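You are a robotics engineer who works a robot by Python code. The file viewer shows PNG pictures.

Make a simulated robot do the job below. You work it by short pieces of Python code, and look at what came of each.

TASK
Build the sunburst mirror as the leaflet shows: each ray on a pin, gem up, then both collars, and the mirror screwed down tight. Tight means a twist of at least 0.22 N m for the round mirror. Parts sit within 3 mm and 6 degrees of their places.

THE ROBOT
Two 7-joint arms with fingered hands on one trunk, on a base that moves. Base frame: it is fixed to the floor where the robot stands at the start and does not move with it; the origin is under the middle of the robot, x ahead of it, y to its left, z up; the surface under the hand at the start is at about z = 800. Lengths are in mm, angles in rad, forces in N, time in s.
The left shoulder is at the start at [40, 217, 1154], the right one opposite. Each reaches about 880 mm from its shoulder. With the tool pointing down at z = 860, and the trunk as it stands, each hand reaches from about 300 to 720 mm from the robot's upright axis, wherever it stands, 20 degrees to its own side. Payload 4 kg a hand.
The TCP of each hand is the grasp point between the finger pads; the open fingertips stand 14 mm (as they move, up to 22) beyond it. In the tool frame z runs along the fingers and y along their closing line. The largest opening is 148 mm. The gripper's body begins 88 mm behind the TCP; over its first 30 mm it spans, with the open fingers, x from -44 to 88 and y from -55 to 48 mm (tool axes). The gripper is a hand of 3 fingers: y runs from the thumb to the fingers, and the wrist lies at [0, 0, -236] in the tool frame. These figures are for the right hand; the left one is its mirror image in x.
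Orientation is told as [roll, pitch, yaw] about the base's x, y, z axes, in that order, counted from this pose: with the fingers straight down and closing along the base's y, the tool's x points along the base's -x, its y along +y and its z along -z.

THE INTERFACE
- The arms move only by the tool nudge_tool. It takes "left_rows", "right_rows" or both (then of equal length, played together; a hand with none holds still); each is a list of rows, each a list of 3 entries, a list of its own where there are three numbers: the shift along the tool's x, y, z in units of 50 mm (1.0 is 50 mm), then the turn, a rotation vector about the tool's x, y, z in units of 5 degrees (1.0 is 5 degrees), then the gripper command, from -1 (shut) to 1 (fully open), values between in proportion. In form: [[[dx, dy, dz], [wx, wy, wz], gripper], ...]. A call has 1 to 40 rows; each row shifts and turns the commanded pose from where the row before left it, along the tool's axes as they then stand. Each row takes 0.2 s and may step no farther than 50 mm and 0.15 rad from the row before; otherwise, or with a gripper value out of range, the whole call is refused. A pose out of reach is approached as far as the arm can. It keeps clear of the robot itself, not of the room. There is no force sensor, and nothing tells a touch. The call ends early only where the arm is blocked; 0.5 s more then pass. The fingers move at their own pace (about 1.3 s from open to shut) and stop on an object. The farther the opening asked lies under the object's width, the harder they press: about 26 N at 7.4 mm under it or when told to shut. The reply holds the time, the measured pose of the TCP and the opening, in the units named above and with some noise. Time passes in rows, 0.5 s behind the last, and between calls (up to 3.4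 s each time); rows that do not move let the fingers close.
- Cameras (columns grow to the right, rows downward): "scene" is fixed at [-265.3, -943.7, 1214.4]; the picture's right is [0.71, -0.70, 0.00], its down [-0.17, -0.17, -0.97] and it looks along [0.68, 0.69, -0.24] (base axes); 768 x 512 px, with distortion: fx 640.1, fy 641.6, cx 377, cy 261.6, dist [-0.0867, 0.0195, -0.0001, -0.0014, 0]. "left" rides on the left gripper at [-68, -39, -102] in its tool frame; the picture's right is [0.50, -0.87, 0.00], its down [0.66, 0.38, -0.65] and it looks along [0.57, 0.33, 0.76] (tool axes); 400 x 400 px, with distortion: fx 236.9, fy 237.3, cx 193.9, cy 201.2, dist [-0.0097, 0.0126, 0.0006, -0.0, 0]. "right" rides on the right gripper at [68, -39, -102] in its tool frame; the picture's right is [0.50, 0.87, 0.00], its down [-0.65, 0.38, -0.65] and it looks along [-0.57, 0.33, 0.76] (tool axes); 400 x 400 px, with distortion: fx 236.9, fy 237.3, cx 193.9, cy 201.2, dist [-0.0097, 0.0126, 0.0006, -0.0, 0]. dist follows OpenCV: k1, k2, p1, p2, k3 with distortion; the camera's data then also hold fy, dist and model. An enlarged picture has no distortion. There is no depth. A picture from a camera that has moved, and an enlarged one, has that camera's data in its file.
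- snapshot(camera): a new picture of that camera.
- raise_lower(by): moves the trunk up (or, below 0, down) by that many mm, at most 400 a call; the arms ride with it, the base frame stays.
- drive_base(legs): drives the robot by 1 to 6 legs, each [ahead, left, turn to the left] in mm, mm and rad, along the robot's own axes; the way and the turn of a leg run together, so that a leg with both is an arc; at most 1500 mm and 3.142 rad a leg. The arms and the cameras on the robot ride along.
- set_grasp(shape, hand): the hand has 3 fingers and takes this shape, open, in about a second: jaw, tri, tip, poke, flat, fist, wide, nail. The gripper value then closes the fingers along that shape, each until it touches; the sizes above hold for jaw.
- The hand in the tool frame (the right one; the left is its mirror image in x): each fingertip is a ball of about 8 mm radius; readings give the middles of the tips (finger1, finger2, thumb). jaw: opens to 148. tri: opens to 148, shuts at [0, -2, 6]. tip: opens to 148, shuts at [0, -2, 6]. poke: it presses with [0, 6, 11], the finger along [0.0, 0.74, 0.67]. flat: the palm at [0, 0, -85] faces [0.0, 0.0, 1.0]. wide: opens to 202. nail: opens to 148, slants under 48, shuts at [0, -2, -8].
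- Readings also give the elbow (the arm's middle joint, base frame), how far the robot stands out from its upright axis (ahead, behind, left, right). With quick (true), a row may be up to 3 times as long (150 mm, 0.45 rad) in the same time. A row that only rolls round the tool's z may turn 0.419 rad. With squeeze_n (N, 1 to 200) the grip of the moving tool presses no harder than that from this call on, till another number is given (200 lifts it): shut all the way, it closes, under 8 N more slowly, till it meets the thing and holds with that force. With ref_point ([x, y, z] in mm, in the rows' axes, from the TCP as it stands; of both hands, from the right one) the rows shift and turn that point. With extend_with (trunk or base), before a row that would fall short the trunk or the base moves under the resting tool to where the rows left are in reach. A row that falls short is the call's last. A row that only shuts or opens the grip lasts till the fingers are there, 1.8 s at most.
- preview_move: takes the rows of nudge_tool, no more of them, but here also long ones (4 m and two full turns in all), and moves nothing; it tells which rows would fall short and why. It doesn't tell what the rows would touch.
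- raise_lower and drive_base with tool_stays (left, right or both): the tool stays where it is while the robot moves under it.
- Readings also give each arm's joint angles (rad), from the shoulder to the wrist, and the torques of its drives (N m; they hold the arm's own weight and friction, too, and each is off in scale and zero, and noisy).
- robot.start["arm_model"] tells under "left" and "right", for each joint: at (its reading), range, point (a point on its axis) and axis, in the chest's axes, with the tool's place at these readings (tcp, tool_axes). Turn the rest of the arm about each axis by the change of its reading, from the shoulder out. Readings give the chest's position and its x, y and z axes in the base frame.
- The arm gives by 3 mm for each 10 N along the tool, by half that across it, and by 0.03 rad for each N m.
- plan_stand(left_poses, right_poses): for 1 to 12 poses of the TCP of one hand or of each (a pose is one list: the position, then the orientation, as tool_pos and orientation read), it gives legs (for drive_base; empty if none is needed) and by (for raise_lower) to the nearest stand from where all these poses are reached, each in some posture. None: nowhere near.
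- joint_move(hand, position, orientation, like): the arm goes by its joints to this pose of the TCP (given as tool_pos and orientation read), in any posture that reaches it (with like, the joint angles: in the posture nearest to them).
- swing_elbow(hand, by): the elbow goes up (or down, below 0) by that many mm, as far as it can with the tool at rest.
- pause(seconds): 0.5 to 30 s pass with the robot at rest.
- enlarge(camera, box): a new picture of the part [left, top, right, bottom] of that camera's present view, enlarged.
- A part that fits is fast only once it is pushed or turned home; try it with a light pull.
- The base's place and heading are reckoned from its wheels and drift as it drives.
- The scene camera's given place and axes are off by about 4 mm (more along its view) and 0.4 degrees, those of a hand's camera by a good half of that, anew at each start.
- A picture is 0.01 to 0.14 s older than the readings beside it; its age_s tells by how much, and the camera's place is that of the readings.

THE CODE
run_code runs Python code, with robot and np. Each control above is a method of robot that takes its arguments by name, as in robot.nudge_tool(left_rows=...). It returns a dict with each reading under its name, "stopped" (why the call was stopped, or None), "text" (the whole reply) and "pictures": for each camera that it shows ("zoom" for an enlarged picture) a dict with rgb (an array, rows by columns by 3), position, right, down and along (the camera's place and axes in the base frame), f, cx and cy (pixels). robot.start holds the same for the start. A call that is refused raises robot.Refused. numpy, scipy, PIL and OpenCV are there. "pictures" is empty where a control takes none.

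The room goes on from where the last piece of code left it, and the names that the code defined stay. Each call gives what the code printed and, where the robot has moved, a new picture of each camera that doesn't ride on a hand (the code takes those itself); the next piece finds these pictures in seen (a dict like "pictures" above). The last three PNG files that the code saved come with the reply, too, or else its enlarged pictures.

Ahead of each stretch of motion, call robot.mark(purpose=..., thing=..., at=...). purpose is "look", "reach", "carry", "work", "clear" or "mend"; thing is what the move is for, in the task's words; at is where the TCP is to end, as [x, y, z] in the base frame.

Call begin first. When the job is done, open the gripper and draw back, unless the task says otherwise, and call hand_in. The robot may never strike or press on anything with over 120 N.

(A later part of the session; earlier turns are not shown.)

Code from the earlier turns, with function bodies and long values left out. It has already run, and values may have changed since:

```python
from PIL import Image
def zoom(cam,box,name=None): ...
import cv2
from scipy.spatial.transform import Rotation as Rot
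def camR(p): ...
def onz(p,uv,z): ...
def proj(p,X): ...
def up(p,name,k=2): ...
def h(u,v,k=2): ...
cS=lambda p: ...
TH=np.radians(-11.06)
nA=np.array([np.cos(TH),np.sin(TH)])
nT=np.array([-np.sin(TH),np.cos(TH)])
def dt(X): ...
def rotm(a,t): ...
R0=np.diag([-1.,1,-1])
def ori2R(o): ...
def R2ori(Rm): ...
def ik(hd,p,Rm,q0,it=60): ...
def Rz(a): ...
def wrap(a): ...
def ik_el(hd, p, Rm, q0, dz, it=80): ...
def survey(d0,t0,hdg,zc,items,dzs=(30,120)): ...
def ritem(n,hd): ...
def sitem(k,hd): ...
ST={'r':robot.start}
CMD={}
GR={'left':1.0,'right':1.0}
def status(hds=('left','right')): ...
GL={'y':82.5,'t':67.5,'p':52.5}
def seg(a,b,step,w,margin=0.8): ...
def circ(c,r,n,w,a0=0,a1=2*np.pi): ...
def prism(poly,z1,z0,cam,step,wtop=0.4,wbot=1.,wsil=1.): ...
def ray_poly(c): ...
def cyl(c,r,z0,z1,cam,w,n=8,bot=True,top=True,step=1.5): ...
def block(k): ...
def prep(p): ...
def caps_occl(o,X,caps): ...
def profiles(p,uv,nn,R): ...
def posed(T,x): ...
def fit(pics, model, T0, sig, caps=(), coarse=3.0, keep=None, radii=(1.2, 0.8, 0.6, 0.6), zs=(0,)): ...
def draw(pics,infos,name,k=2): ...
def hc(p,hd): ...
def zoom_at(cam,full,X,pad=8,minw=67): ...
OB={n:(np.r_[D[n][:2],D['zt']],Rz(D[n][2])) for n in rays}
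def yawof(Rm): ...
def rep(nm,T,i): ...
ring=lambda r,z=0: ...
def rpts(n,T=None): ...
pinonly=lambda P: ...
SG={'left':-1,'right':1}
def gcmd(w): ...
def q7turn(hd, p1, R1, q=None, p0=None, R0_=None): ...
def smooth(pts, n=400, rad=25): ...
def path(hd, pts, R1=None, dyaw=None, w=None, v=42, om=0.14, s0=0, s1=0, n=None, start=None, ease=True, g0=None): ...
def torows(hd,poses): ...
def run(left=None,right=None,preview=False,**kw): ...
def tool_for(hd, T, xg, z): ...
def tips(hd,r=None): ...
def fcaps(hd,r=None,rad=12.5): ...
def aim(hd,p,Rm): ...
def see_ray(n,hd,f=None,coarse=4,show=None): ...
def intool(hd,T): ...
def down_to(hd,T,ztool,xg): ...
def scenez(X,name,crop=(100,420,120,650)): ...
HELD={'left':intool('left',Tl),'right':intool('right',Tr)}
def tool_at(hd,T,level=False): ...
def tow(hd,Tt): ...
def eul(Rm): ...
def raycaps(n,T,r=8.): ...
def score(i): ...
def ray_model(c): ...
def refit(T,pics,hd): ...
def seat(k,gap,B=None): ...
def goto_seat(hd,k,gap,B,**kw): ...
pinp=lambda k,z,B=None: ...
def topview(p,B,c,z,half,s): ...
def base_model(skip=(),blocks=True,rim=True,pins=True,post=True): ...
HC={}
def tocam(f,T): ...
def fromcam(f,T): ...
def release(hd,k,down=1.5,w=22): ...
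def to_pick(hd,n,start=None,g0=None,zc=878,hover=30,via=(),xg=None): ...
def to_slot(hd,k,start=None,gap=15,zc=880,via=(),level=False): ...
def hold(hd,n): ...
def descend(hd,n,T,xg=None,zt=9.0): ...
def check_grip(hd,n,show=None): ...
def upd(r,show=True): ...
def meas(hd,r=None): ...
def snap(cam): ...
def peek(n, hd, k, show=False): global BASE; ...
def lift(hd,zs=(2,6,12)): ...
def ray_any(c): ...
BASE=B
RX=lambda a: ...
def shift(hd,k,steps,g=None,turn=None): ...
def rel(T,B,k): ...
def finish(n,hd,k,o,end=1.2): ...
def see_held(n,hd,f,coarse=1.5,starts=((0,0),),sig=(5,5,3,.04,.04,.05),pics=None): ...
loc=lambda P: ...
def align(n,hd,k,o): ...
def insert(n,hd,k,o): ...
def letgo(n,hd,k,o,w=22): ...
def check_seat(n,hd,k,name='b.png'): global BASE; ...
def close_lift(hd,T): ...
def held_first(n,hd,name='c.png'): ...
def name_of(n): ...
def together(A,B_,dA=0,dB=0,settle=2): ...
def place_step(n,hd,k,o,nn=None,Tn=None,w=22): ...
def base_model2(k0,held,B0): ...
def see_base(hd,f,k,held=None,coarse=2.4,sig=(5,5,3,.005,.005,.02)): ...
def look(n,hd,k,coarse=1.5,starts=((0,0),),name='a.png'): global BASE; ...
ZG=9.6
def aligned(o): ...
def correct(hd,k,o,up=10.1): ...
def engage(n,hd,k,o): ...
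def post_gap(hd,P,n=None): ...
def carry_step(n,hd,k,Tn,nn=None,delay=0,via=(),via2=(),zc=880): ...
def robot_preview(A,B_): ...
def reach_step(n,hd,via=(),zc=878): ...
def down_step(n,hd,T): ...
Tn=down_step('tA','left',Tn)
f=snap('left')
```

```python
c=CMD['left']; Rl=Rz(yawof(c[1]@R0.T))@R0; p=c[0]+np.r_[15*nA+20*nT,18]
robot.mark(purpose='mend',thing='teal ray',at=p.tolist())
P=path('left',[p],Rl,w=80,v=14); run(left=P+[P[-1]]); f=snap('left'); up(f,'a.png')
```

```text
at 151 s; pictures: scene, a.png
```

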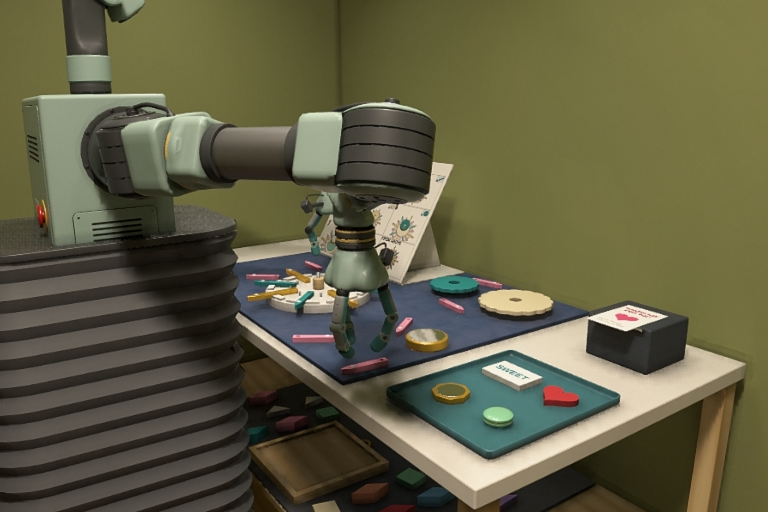

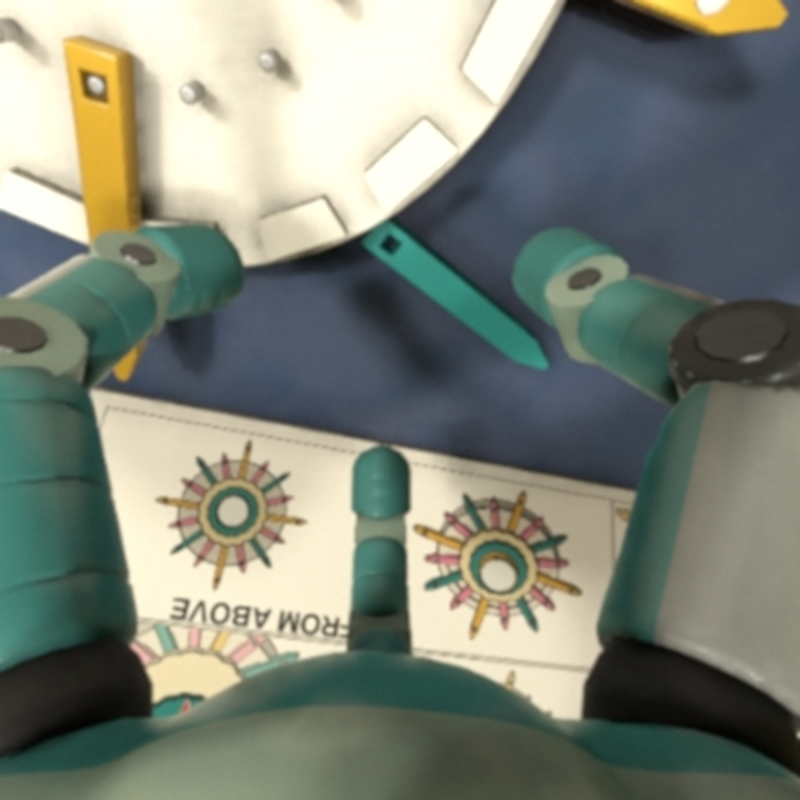

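```python
hh=onz(f,h(390,242),819.5); tt=onz(f,h(548,367),819.5); a=np.arctan2(*(tt-hh)[1::-1]); print(dt(hh),dt(tt),np.degrees(a-TH),np.linalg.norm(tt-hh))
def flipmodel(c):
    m=ray_model(c); g=GL[c]
    return lambda cam:[e for e in m(cam) if not (abs(e[0][2]-.4)<1e-6)]
z=zoom_at('left',f,rpts('tA',(hh,Rz(a))))
T,i=fit([z],flipmodel('t'),(hh,Rz(a)),[10,10,1,.05,.05,.03],coarse=3,caps=fcaps('left')); rep('tA',T,i); print(eul(T[1]),score(i)); draw([z],[i],'a.png'); Tf=T
```

```text
[617. 285. 820.] [653. 367. 820.] 66.42006055659415 89.50222235007621
tA pos [662.94 164.25 819.88] yaw 54.91 dx [2.63 2.71 0.38] [-0.64  1.13 -0.45] n 201 225 mad 0.039 sd [0.27 0.09 0.65] [0.48 0.48 0.14]
[54.91  1.17  0.56] 3.578821021734877
at 151 s; pictures: a.png
```

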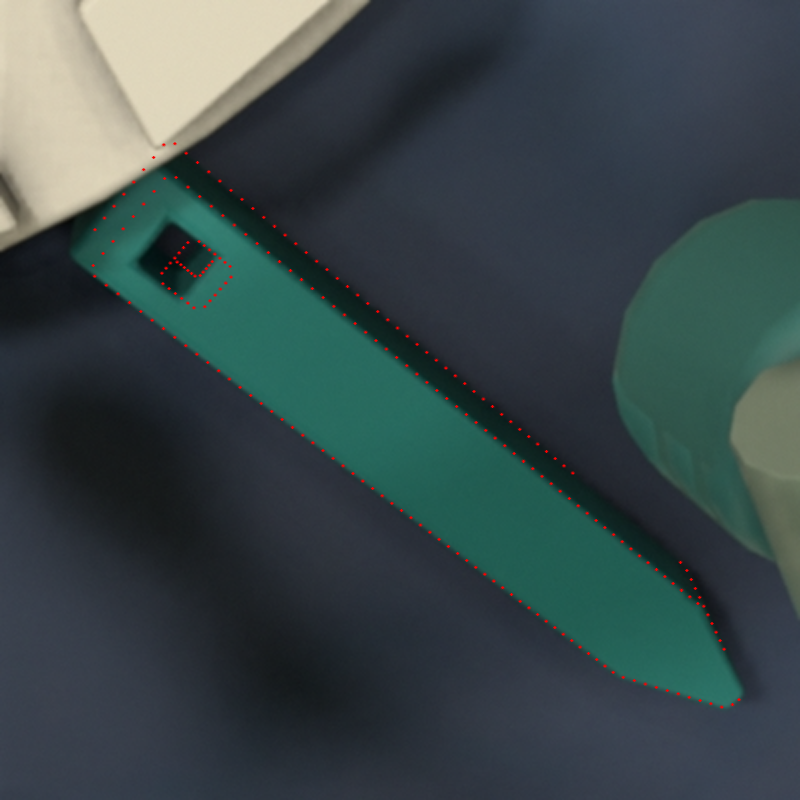

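```python
T,i=fit([z],flipmodel('t'),(hh+[0,0,-.5],Rz(a)@Rot.from_rotvec([0,-.025,0]).as_matrix()),[10,10,.7,.05,.01,.03],coarse=2.1,caps=fcaps('left'),keep=lambda P:P[:,0]>-8); rep('tA',T,i); print(eul(T[1]),score(i)); Tf=T
robot.mark(purpose='mend',thing='teal ray',at=[*Tf[0][:2],858])
upd(robot.set_grasp(shape='nail',hand='left')); GR['left']=1.0; f=snap('left')
p,Rm=tool_for('left',Tf,46,852); d,q,e=q7turn('left',p,Rm); print(np.degrees(d),q)
p,Rm=aim('left',p,Rm); P=path('left',[np.r_[p[:2],872],p],Rm,d,w=34,v=10,om=.09); robot_preview(P,hold('right',1))
run(left=P+[P[-1]]*2); status(['left']); f=snap('left'); up(f,'a.png')
```

```text
tA pos [661.86 162.12 818.88] yaw 55.86 dx [ 1.55  0.57 -0.12] [0.38 0.18 0.51] n 205 207 mad 0.043 sd [0.23 0.08 0.54] [0.41 0.35 0.14]
[55.86 -1.65  0.37] 3.997125399542431
21.647140179190533 [ 1.24  0.55 -1.19  1.4  -2.61  2.12  2.78]
left pos [691.  195.7 852.1] ori [   0.23   -0.06 -124.5 ] w 34.3 q [ 1.25  0.58 -1.21  1.45 -2.59  2.11  2.81] elb [ 422.  506. 1066.]
    err [-3.96 -0.79  0.33] [ 0.08 -0.15  0.05] tips [[-20.7, 12.5, -9.0], [20.5, 11.4, -8.4], [-0.6, -26.0, -8.3]]
t 154.2 base [88.9, 95.1, -0.188] chest [98.3, 94.4, 1151.9]
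at 154 s; pictures: scene, a.png
```

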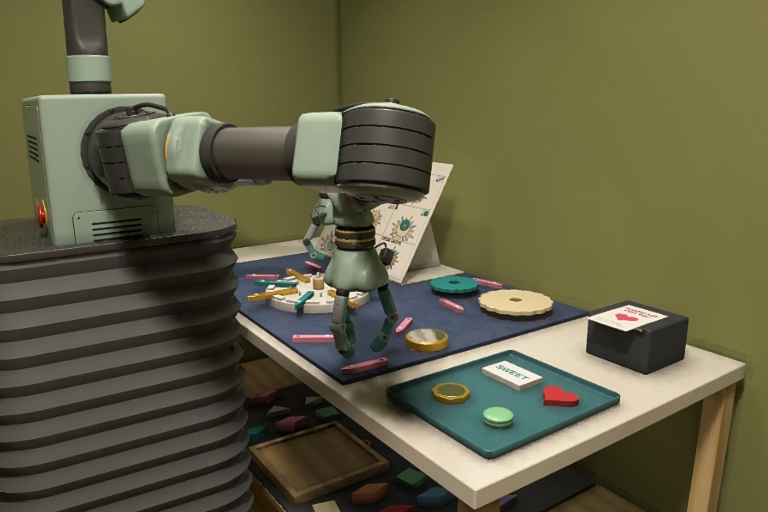

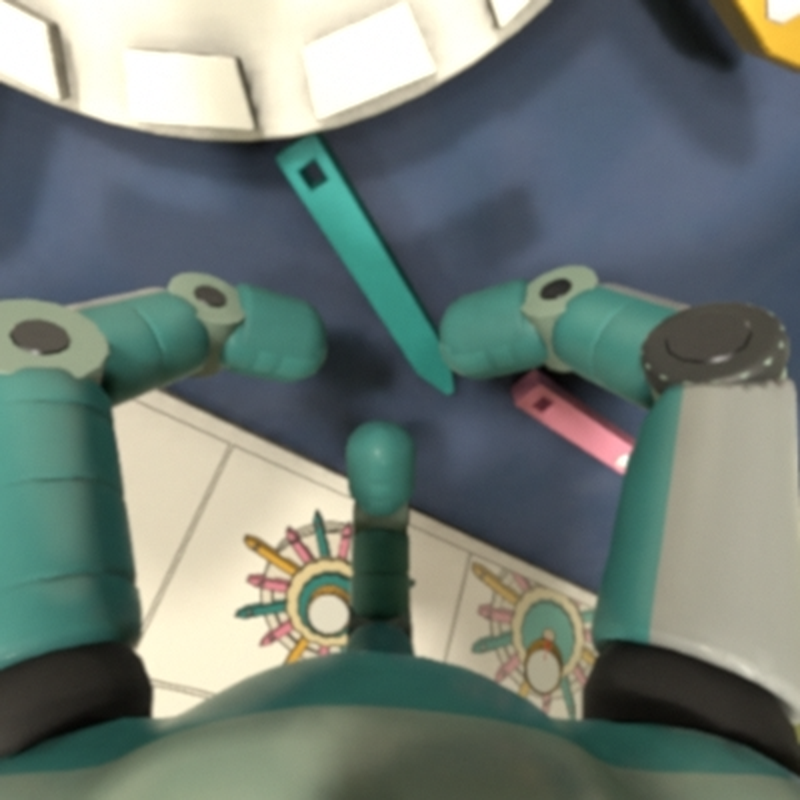

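```python
z=cS(zoom('scene',[285,215,365,268])); im=(np.sqrt(np.asarray(z['rgb'])/255.)*255).astype(np.uint8)
for X in tips('left'):
    u=proj(z,X)[0]; sc=z['f']/((X-z['position'])@camR(z)[2]); cv2.circle(im,(int(u[0]),int(u[1])),int(8*sc),(255,255,0),1); print(u,sc)
Image.fromarray(im).save('a.png')
```

```text
[513.17 402.98] 4.062335150090895
[490.68 368.99] 3.9589240921228357
[349.91 395.73] 4.0271029701678485
at 154 s; pictures: a.png
```

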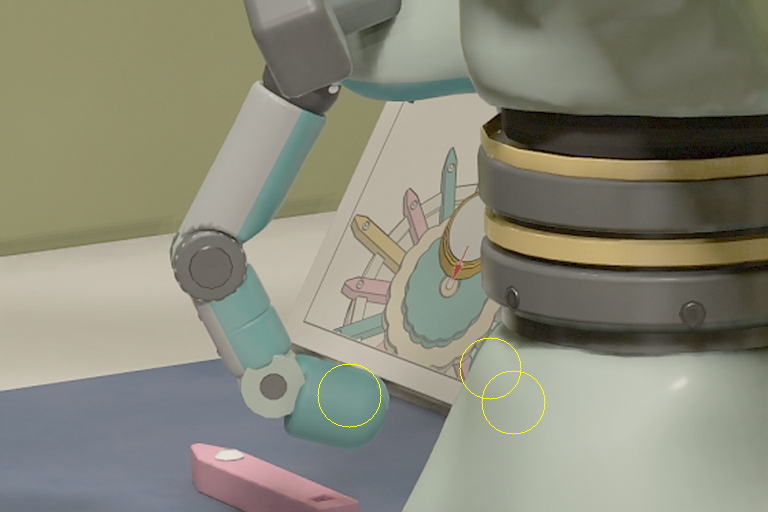

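```python
def fcaps(hd,r=None,rad=12.5):
    r=r or ST['r']; p,Rm=meas(hd,r); C=[]; nail=r[hd+'_shape']=='nail'
    for t in np.array(r[hd+'_fingertips'],float):
        u=np.r_[t[:2],0]; u/=np.linalg.norm(u)
        j,k=(t+u*20+[0,0,-3],t+u*37+[0,0,-36]) if nail else (t+u*14+[0,0,-18],t+u*30+[0,0,-48])
        t=t+[0,0,1.5] if nail else t
        C+=[(Rm@t+p,Rm@j+p,rad),(Rm@j+p,Rm@k+p,rad+1),(Rm@k+p,Rm@(u*38+[0,0,-95])+p,rad+3)]
    return C
def see_flip(hd,T0,coarse=3,sig=(10,10,.7,.01,.005,.03)):
    f=snap(hd); z=zoom_at(hd,f,rpts('tA',T0)); T,i=fit([z],flipmodel('t'),T0,sig,coarse=coarse,caps=fcaps(hd),keep=lambda P:P[:,0]>-8)
    t,Rt=intool(hd,T); print('flip ray',T[0],eul(T[1]),'score %.2f'%score(i),'in tool at grip',t+Rt@[46,0,0]); draw([z],[i],'a.png'); return T
Tf=see_flip('left',Tf); top=(Tf[0]+Tf[1]@[46,0,0])[2]
p,Rm=aim('left',*tool_for('left',Tf,46,top-1.6)); print(p-CMD['left'][0])
P=path('left',[p+[0,0,16],p],Rm,v=14,s1=12); run(left=P+[P[-1]]); status(['left'])
Tf=see_flip('left',Tf)
```

```text
flip ray [661.17 161.97 818.37] [55.81 -1.65  0.2 ] score 4.09 in tool at grip [ 0.74 -3.79 32.55]
[  2.28  -0.77 -34.17]
left pos [694.4 195.9 818.3] ori [   0.11   -0.06 -123.99] w 34.0 q [ 1.19  0.55 -1.2   1.4  -2.6   2.04  2.82] elb [ 418.  497. 1042.]
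    err [-2.84  0.18  0.7 ] [-0.15 -0.08  0.25] tips [[-20.7, 12.5, -9.0], [21.3, 12.0, -7.6], [-0.7, -24.9, -8.0]]
t 155.6 base [88.9, 95.1, -0.188] chest [98.3, 94.4, 1151.9]
flip ray [661.67 161.61 818.58] [55.77 -1.86  0.2 ] score 4.02 in tool at grip [ 0.76 -6.75 -1.59]
at 156 s; pictures: scene, a.png
```

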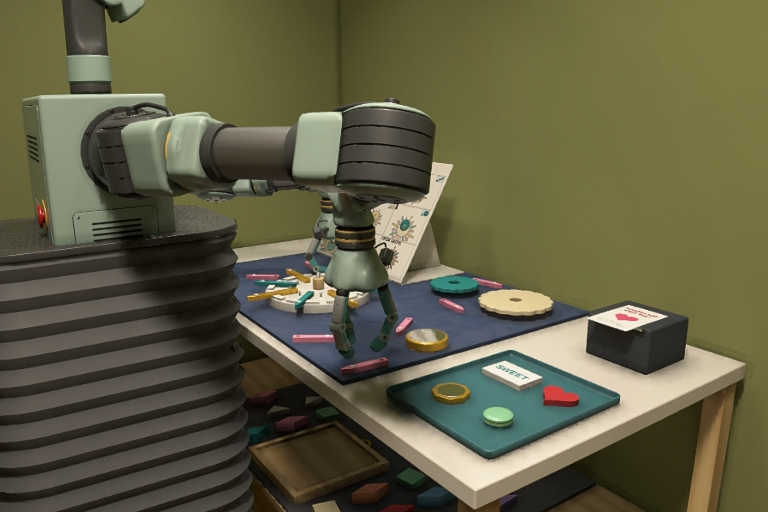

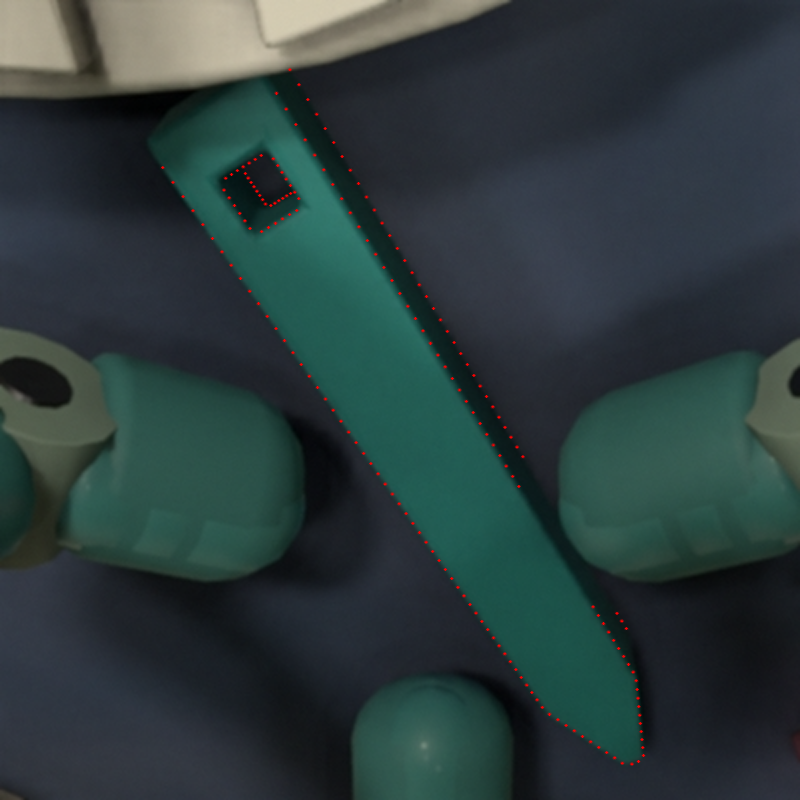

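```python
c=CMD['left']
run(left=[(c[0],c[1],-1)]*2,squeeze_n=5); print(ST['r']['left_width'],ST['r']['left_fingertips'])
T1=see_flip('left',Tf,sig=(10,10,1,.05,.03,.03)); H1=intool('left',T1); up(snap('left'),'b.png',1)
run(left=[(c[0]+np.r_[z_*.15*Tf[1][:2,0],z_],c[1],-1) for z_ in(2,6,12)]); print(ST['r']['left_width'],ST['r']['left_fingertips'])
snap('left'); T2=see_flip('left',tow('left',H1),sig=(10,10,3,.08,.05,.03))
```

```text
10.9 [[-5.2, 3.0, -10.5], [10.0, 8.3, -9.9], [-0.1, -16.0, -8.0]]
flip ray [664.12 159.42 818.59] [57.06 -2.08 -4.66] score 4.18 in tool at grip [ 0.42 -4.51 -1.65]
10.4 [[-5.2, 3.0, -10.5], [10.1, 8.2, -8.0], [-0.1, -16.0, -8.0]]
flip ray [664.57 160.11 829.65] [57.49 -2.37 -3.34] score 4.01 in tool at grip [ 0.02 -4.8  -1.67]
at 159 s; pictures: scene, b.png, a.png
```

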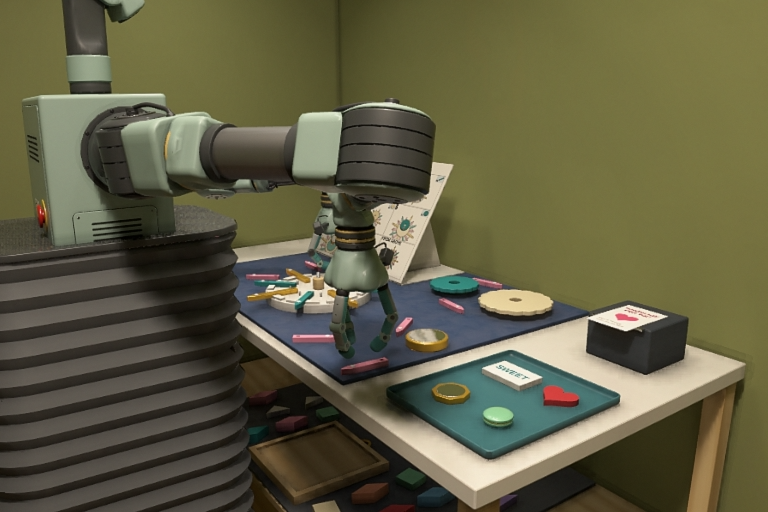

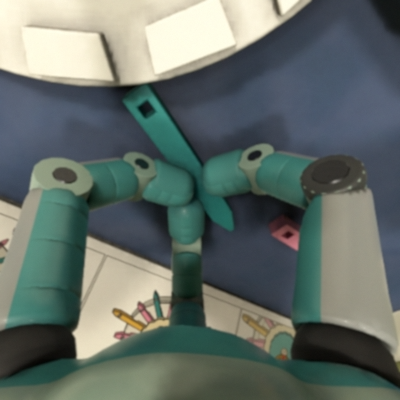

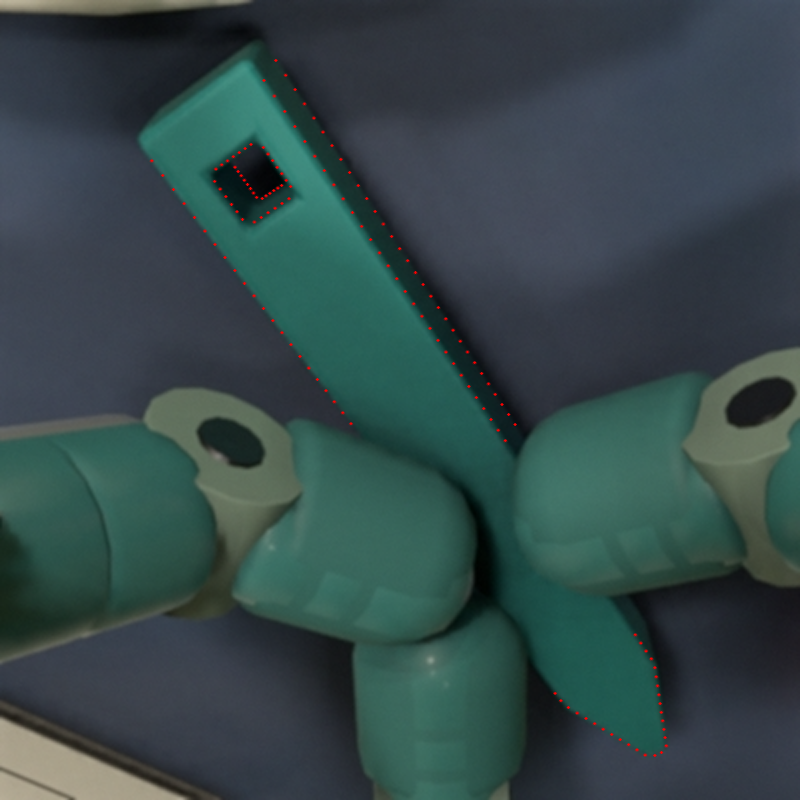

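```python
H2=intool('left',T2); c=CMD['left']; ZM=809.6
Rt=Rz(np.radians(-8))@c[1]; p=np.r_[545*nA+510*nT,0]; pm=meas('left')[0]
low=min((tow('left',H2)[0]+T2[1]@np.array(v,float))[2] for v in[(-9,0,-9),(67.5,0,-10.5)]); p[2]=c[0][2]-(low-ZM)+.6; print(low,p,c[0])
robot.mark(purpose='mend',thing='teal ray',at=p.tolist())
P=path('left',[c[0]+[0,0,14],np.r_[p[:2],c[0][2]+14],p+[0,0,4]],Rt,v=30,s0=8,s1=10); robot_preview(P,hold('right',1))
run(left=P+[(p+[0,0,1],Rt,-1),(p,Rt,-1),(p,Rt,-1),(p,Rt,gcmd(40))]); status(['left'])
snap('left'); T0=tow('left',H2); T3=see_flip('left',(T0[0],Rz(yawof(T0[1]))@Rot.from_rotvec([0,-.025,0]).as_matrix()),coarse=4.2,sig=(10,10,2,.05,.01,.03))
scenez(tips('left'),'b.png');
```

```text
820.2985826313807 [632.71 395.98 819.5 ] [698.25 197.21 829.6 ]
left pos [628.8 396.5 820.8] ori [   0.11    0.06 -131.84] w 39.8 q [ 1.04  1.08 -1.12  1.72 -2.44  1.91  2.58] elb [ 287.  639. 1065.]
    err [-3.91  0.52  1.3 ] [-0.07 -0.14  0.4 ] tips [[-23.8, 13.9, -7.7], [24.1, 14.4, -8.1], [0.6, -27.8, -7.9]]
t 163.0 base [88.9, 95.1, -0.188] chest [97.6, 95.7, 1153.3]
flip ray [594.62 364.25 820.67] [48.56  2.23 -3.91] score 2.47 in tool at grip [ 0.53 -3.61  0.23]
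at 163 s; pictures: scene, a.png, b.png
```

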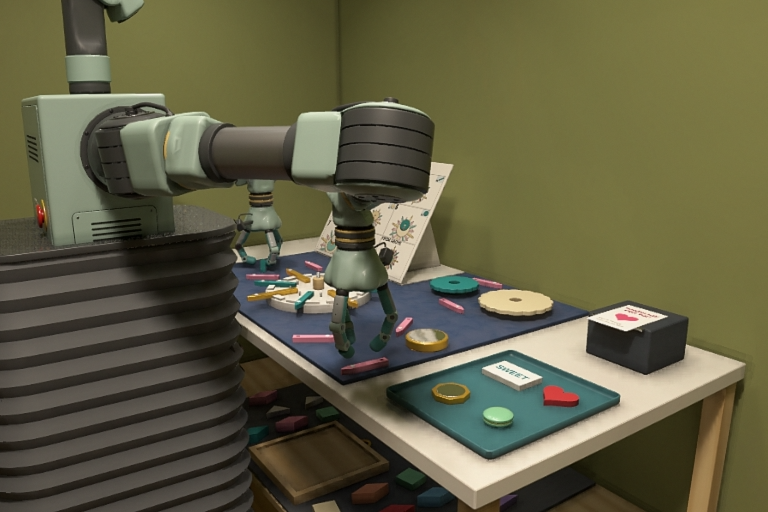

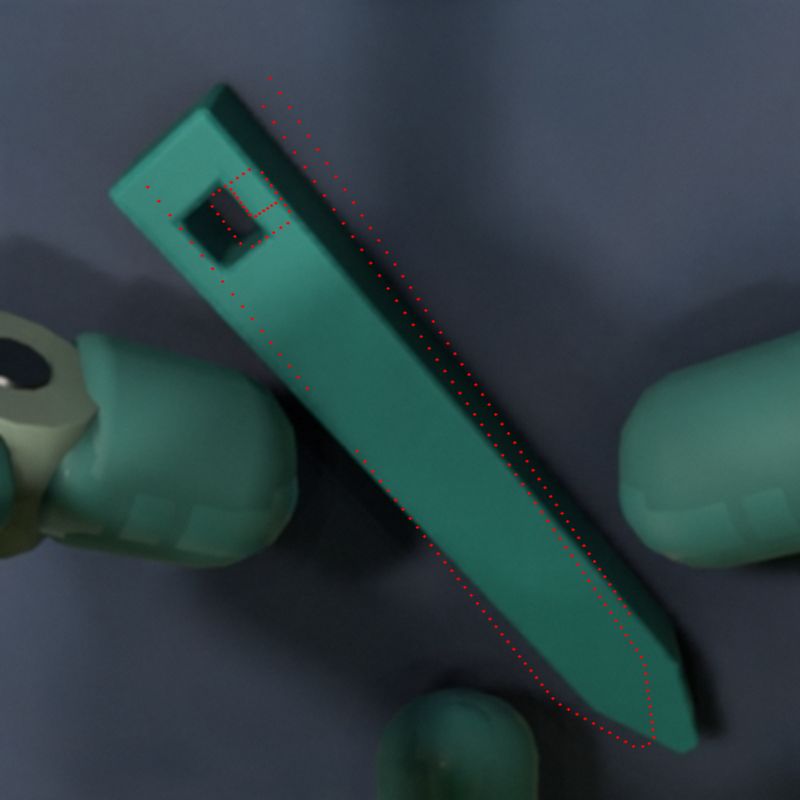

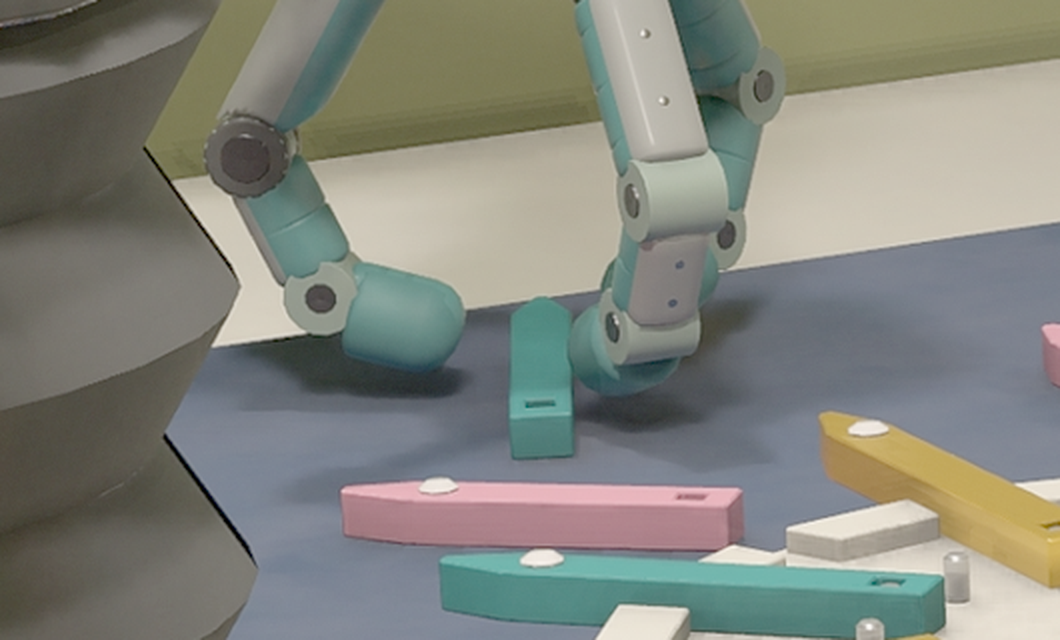

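```python
def see_any(hd,T0,n='tA',yaws=(-8,-4,0,4,8),model=None,coarse=6,sig=(10,10,1,.03,.01,.04),name='a.png',piv=40):
    f=snap(hd); z=zoom_at(hd,f,rpts(n,T0),pad=16); best=None
    for a in yaws:
        Q=Rz(np.radians(a)); c=T0[0]+T0[1]@[piv,0,0]; Ta=(c+Q@(T0[0]-c),Q@T0[1])
        T,i=fit([z],model or flipmodel(n[0]),Ta,sig,coarse=coarse,caps=fcaps(hd),radii=(1.5,1,.7,.5)); s=score(i)
        if best is None or s>best[0]: best=(s,T,i)
    s,T,i=best; t,Rt=intool(hd,T); print('ray',T[0],eul(T[1]),'score %.2f'%s,'in tool',t+Rt@[piv,0,0]); draw([z],[i],name,1); return T
T3=see_any('left',(np.r_[T3[0][:2],818.6],Rz(yawof(T3[1]))@Rot.from_rotvec([0,-.025,0]).as_matrix()))
def thumb_pose(hd,S,a):
    Rm=Rz(a+(np.pi if hd=='left' else 0))@R0; th=np.array(ST['r'][hd+'_fingertips'][2],float)*[0,1,1]
    return aim(hd,S-Rm@th,Rm)
a=yawof(T3[1]); U=np.array([np.sin(a),-np.cos(a),0]); Pp=T3[0]+T3[1]@[38,0,0]+6.5*U; Pp[2]=ZM
P=[(*thumb_pose('left',Pp+u*U+[0,0,z_],a),GR['left']) for u,z_ in[(-25,14),(-22.5,12.8),(-20.5,12.6),(-19,13.6),(-17.3,15),(-15,16.2),(-12.5,17)]]
print(P[0][0]-CMD['left'][0],np.degrees(wrap(yawof(P[0][1])-yawof(CMD['left'][1]))))
robot.mark(purpose='mend',thing='teal ray',at=P[-1][0].tolist())
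run(left=path('left',[P[0][0]],P[0][1],v=5,om=.07)+P[1:]); scenez(tips('left'),'b.png'); up(snap('left'),'c.png',1)
```

```text
ray [597.88 362.01 818.99] [55.33 -1.54  0.58] score 4.27 in tool [-5.26 -4.35 -0.98]
[-0.24 -7.95 -3.41] 7.201878558372181
at 165 s; pictures: scene, a.png, b.png, c.png
```

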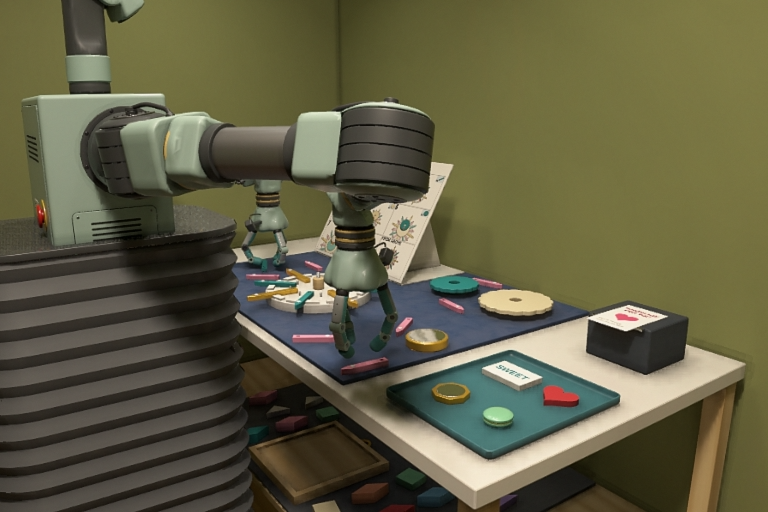

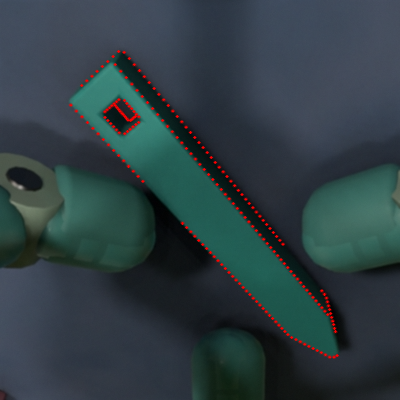

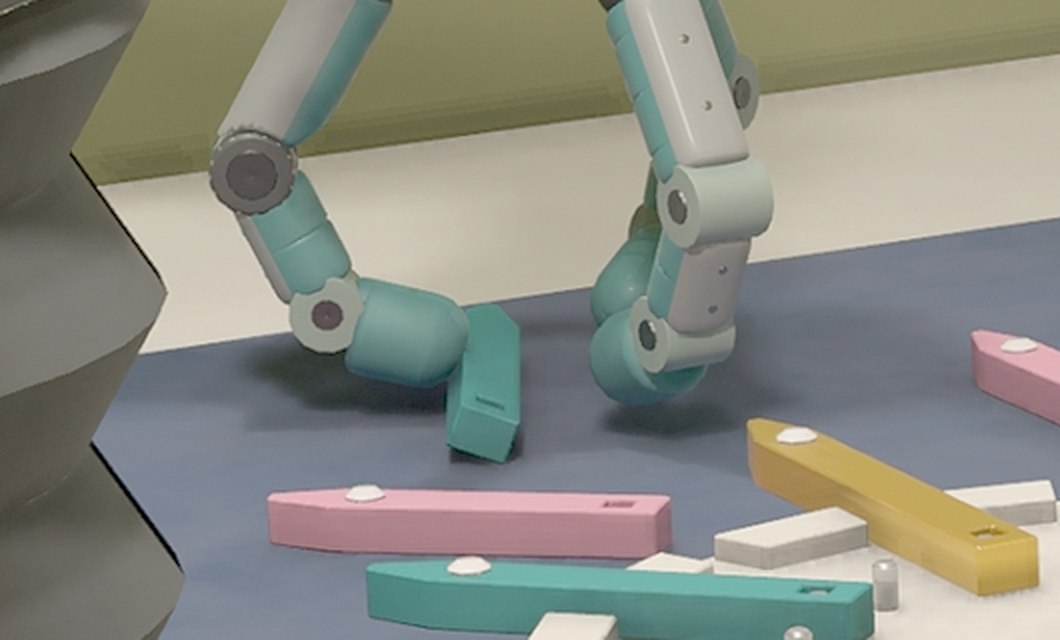

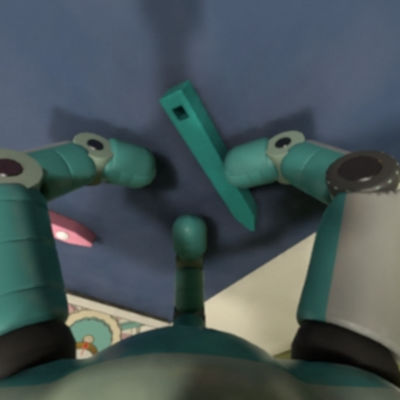

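```python
c=CMD['left']; run(left=[(c[0]+u*U+[0,0,z_],c[1],GR['left']) for u,z_ in[(1.8,1.3),(3.8,2.5),(6,3.3),(8.5,3.7),(11,3.7)]]); scenez(tips('left'),'b.png');
```

```text
at 167 s; pictures: scene, b.png
```

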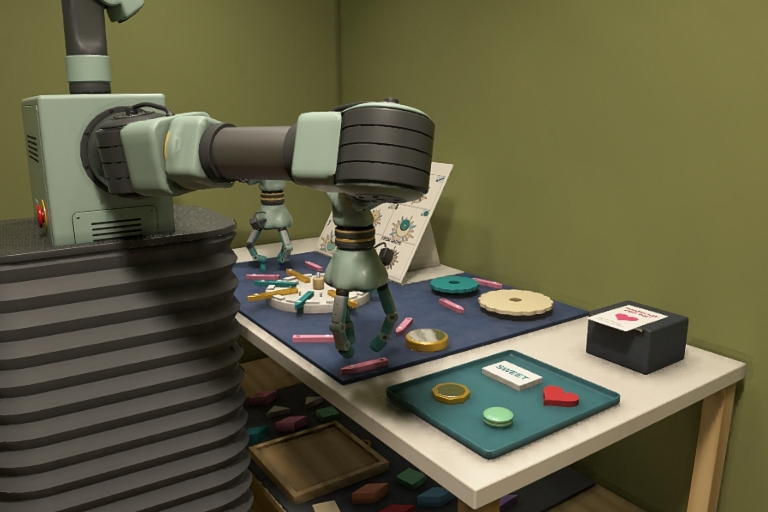

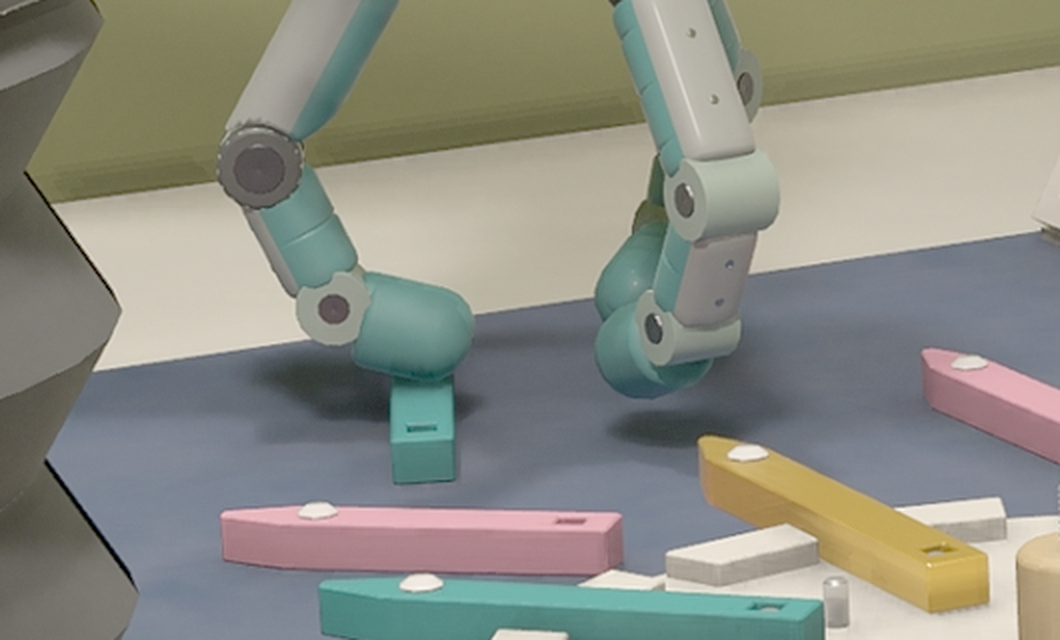

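```python
c=CMD['left']; g=GR['left']
run(left=[(c[0]+[0,0,3]-2*U,c[1],g),(c[0]+[0,0,4]-10*U,c[1],g),(c[0]+[0,0,2]-19*U,c[1],g),(c[0]+[0,0,-3]-22*U,c[1],g)])
T3=see_any('left',(T3[0]+2*U,T3[1]))
a=yawof(T3[1]); U=np.array([np.sin(a),-np.cos(a),0]); Pp=T3[0]+T3[1]@[38,0,0]+6.5*U; Pp[2]=T3[0][2]-9.2
th=tips('left')[2]-Pp; print('thumb u,z',th@U,th[2],Pp[2]); assert th@U<-20.5
pts_=[(min(-23,th@U),13.5),(-22.5,11.8),(-20,11.8),(-17.5,12.6),(-15,13.7),(-12.5,14.8),(-10,15.9),(-7.5,16.9),(-5,17.8),(-2.5,18.5),(0,18.9),(2.5,19),(5,19)]
P=[(*thumb_pose('left',Pp+u*U+[0,0,z_],a),g) for u,z_ in pts_]; assert np.linalg.norm(P[0][0]-CMD['left'][0])<12
run(left=P); scenez(tips('left'),'b.png');
```

```text
ray [600.58 362.36 818.85] [55.62 -1.63  0.49] score 4.10 in tool [  1.6  -11.56   1.24]
thumb u,z -22.715942724966688 19.529125824452308 809.6546012984421
at 171 s; pictures: scene, a.png, b.png
```

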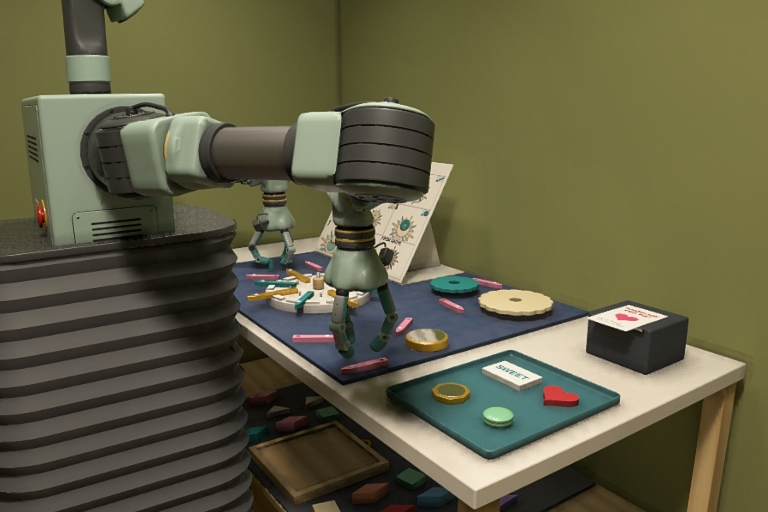

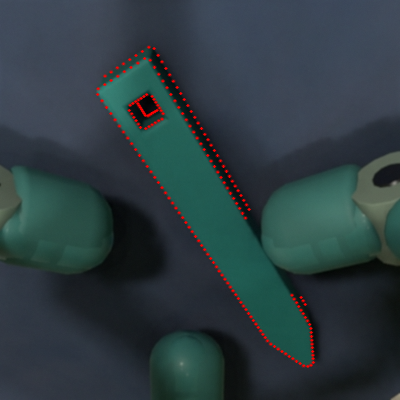

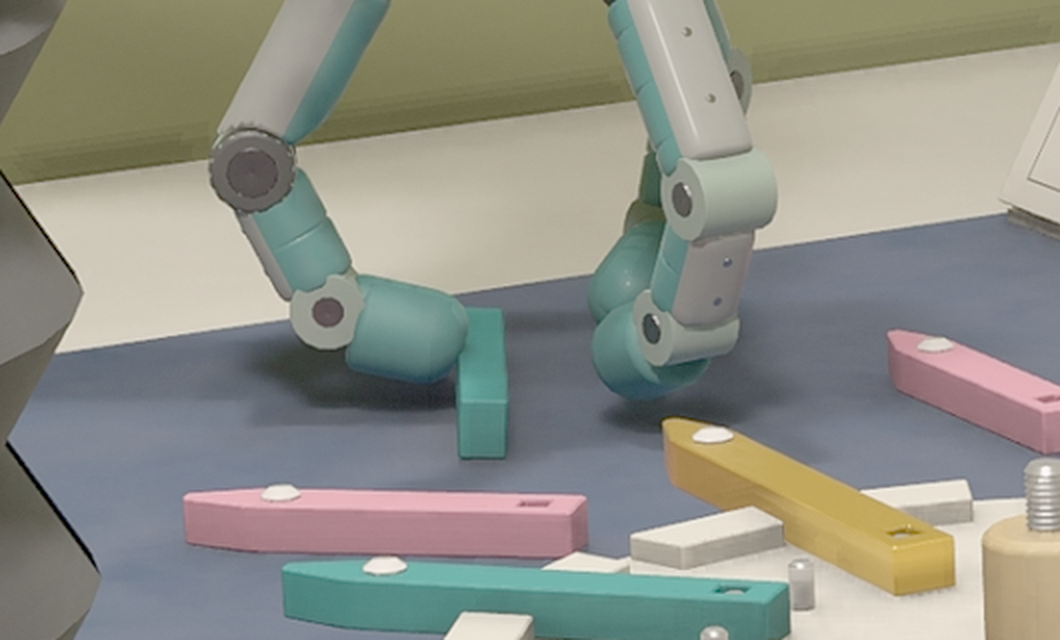

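```python
c=CMD['left']
run(left=[(c[0]+u*U+[0,0,z_],c[1],g) for u,z_ in[(-1.5,-2.5),(1,-2.5),(3.5,-1.8),(6,-1.1),(8.5,-.6),(11,-.3),(13.5,-.3)]]); scenez(tips('left'),'b.png');
```

```text
at 173 s; pictures: scene, b.png
```

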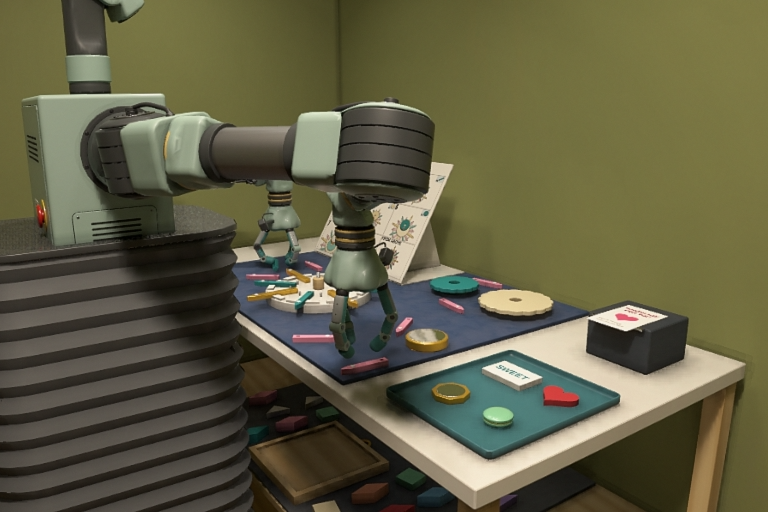

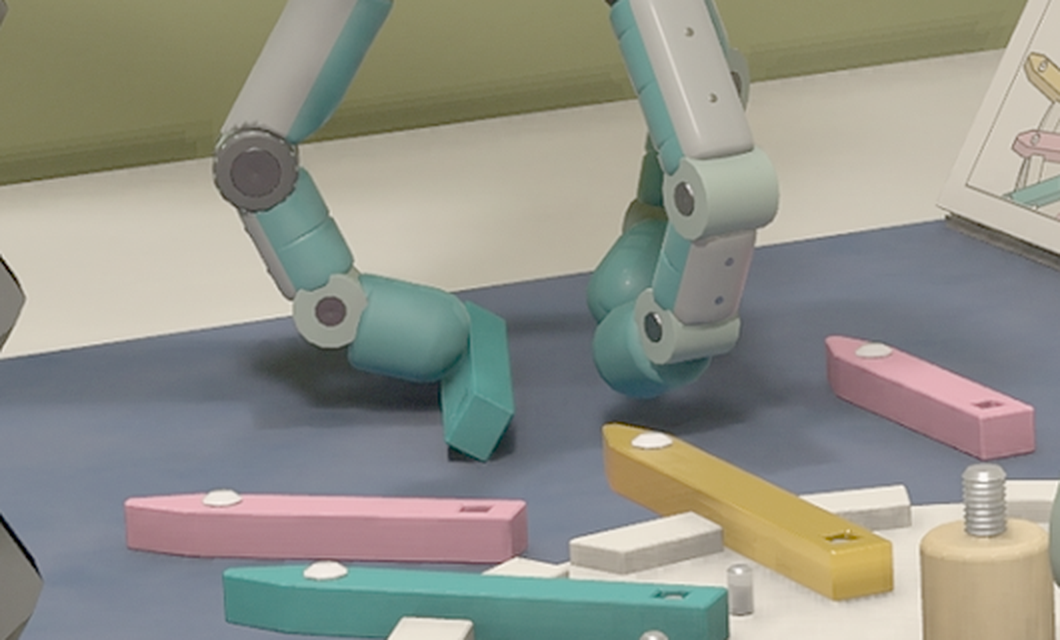

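```python
c=CMD['left']
run(left=[(c[0]+u*U+[0,0,z_],c[1],g) for u,z_ in[(1.8,.7),(3.6,1.4),(5.4,2.1),(7,2.6)]]); scenez(tips('left'),'b.png');
```

```text
at 174 s; pictures: scene, b.png
```

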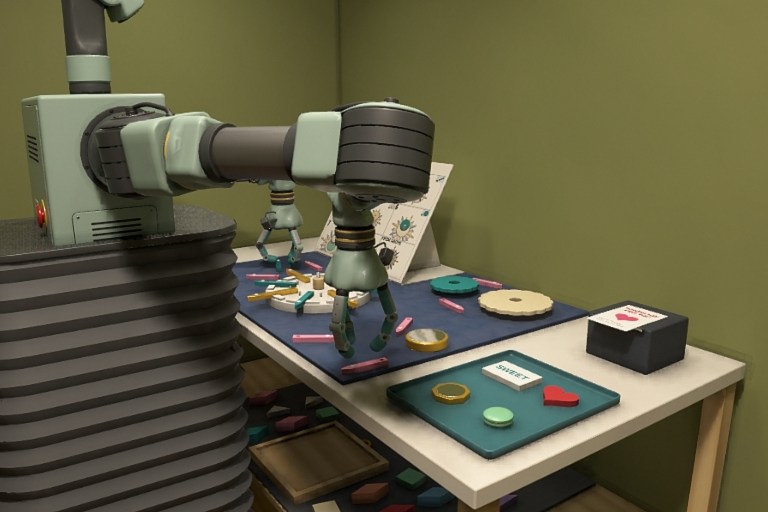

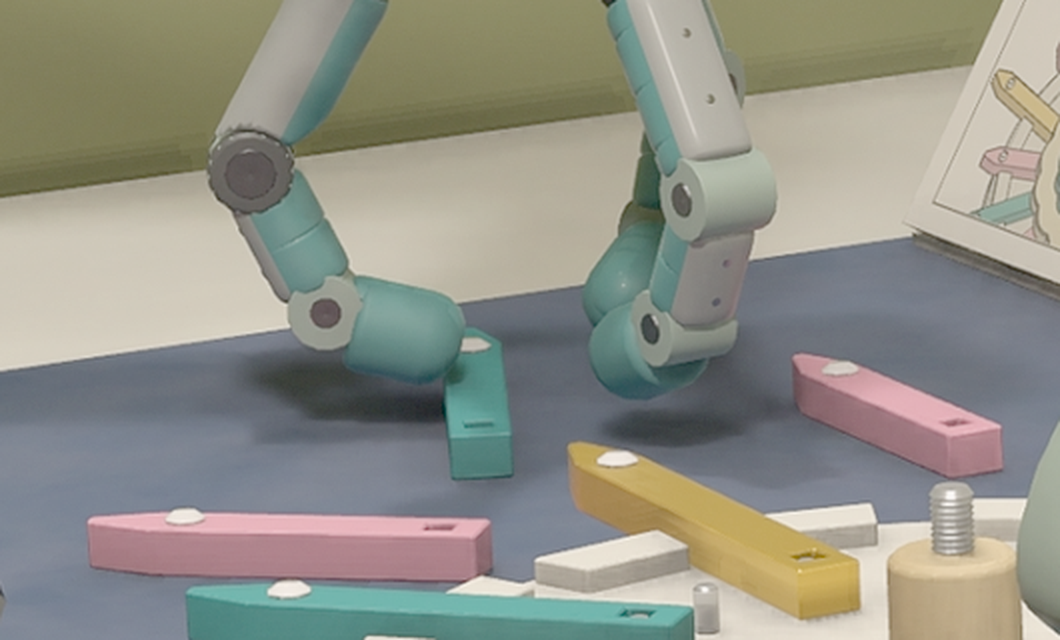

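```python
ZG=-2.8; YC=-5.2
def close_lift(hd,T):
    HELD[hd]=intool(hd,T); t=HELD[hd][0]; dz=ZG-t[2]; dy=(t+HELD[hd][1]@[43,0,0])[1]-YC; assert abs(dz)<3 and abs(dy)<4,(dz,dy)
    c=CMD[hd]; p=c[0]+[0,0,dz*(abs(dz)>.7)]+c[1][:,1]*dy*(abs(dy)>1.2); moved=np.linalg.norm(p-c[0])>0
    return [(p,c[1],GR[hd])]*(2 if moved else 0)+[(p,c[1],-1)]*3+[(p+[0,0,z],c[1],-1) for z in(1.5,4,8,13)]
def held_first(n,hd,name='c.png'):
    s=SG[hd]; HC.pop(hd,None); f=snap(hd)
    HELD[hd]=(np.array([HELD[hd][0][0],-5.,ZG]),np.diag([-s,s,-1.]))
    T,i,z=see_held(n,hd,f,coarse=3.6,starts=((0,0),(0,-5),(0,5),(2,0),(-2,0))); draw(z,[i],name,1)
    assert score(i)>3.3 and ST['r'][hd+'_width']>6 and HELD[hd][0][2]<1.5,'not held'; return T
def post_gap(hd,P,n=None):
    m=1e9
    for (p0,Ra,_),(p1,Rb_,_) in zip(P,P[1:]):
        for s in(0,.33,.67):
            p=p0+(p1-p0)*s; Rm=Ra; X=[p+Rm@np.array([r*np.cos(a),r*np.sin(a),5]) for a in np.radians([30,150,270]) for r in(0,15,30,45)]
            if n: X+=[p+Rm@(HELD[hd][0]+HELD[hd][1]@[x,0,-9]) for x in np.arange(-9,GL[n[0]]+21,8)]
            X=np.array(X); d=np.maximum(np.hypot(*(X[:,:2]-BASE[0][:2]).T)-22,0); m=min(m,np.hypot(d,np.maximum(X[:,2]-866,0)).min())
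    return m
th=tips('left')[2]; T0=(np.r_[(th+12*U-38*np.array([np.cos(a),np.sin(a),0]))[:2],818.9],Rz(a))
T=see_any('left',T0,model=ray_model('t'),sig=(10,10,.7,.003,.003,.04)); OB['tA']=T
p,Rm=down_to('left',T,ZG,43); c=CMD['left']; print(p-c[0]); assert np.linalg.norm(p-c[0])<20
robot.mark(purpose='reach',thing='teal ray',at=p.tolist())
run(left=[(np.r_[(p[:2]+c[0][:2])/2,c[0][2]],c[1],g),(np.r_[p[:2],c[0][2]-1],Rm,gcmd(36)),(p+[0,0,2],Rm,gcmd(36)),(p,Rm,gcmd(36)),(p,Rm,gcmd(36))])
Tn=check_grip('left','tA')
run(left=close_lift('left',Tn),squeeze_n=5); print('w',ST['r']['left_width'],ST['r']['left_fingertips']); held_first('tA','left'); scenez(tips('left'),'b.png');
```

```text
ray [631.38 340.12 818.9 ] [55.69 -0.1  -0.06] score 4.09 in tool [  2.03 -19.4    4.14]
[-8.86 12.15 -7.12]
tA pos [632.63 339.89 818.37] yaw 55.56 dx [ 1.25 -0.22 -0.53] [ 0.01 -0.02 -0.13] n 236 236 mad 0.043 sd [0.11 0.05 0.25] [0.15 0.15 0.07]
   in tool [-41.59  -5.89  -4.08] yaw off -0.0
w 10.2 [[-6.6, 6.6, -9.7], [6.9, 6.1, -9.0], [0.1, -18.4, -7.1]]
held tA score 4.08 mad 0.049 in tool [-41.58  -6.83  -1.68] ypr [55.83 -0.97 -6.26]
at 178 s; pictures: scene, a.png, c.png, b.png
```

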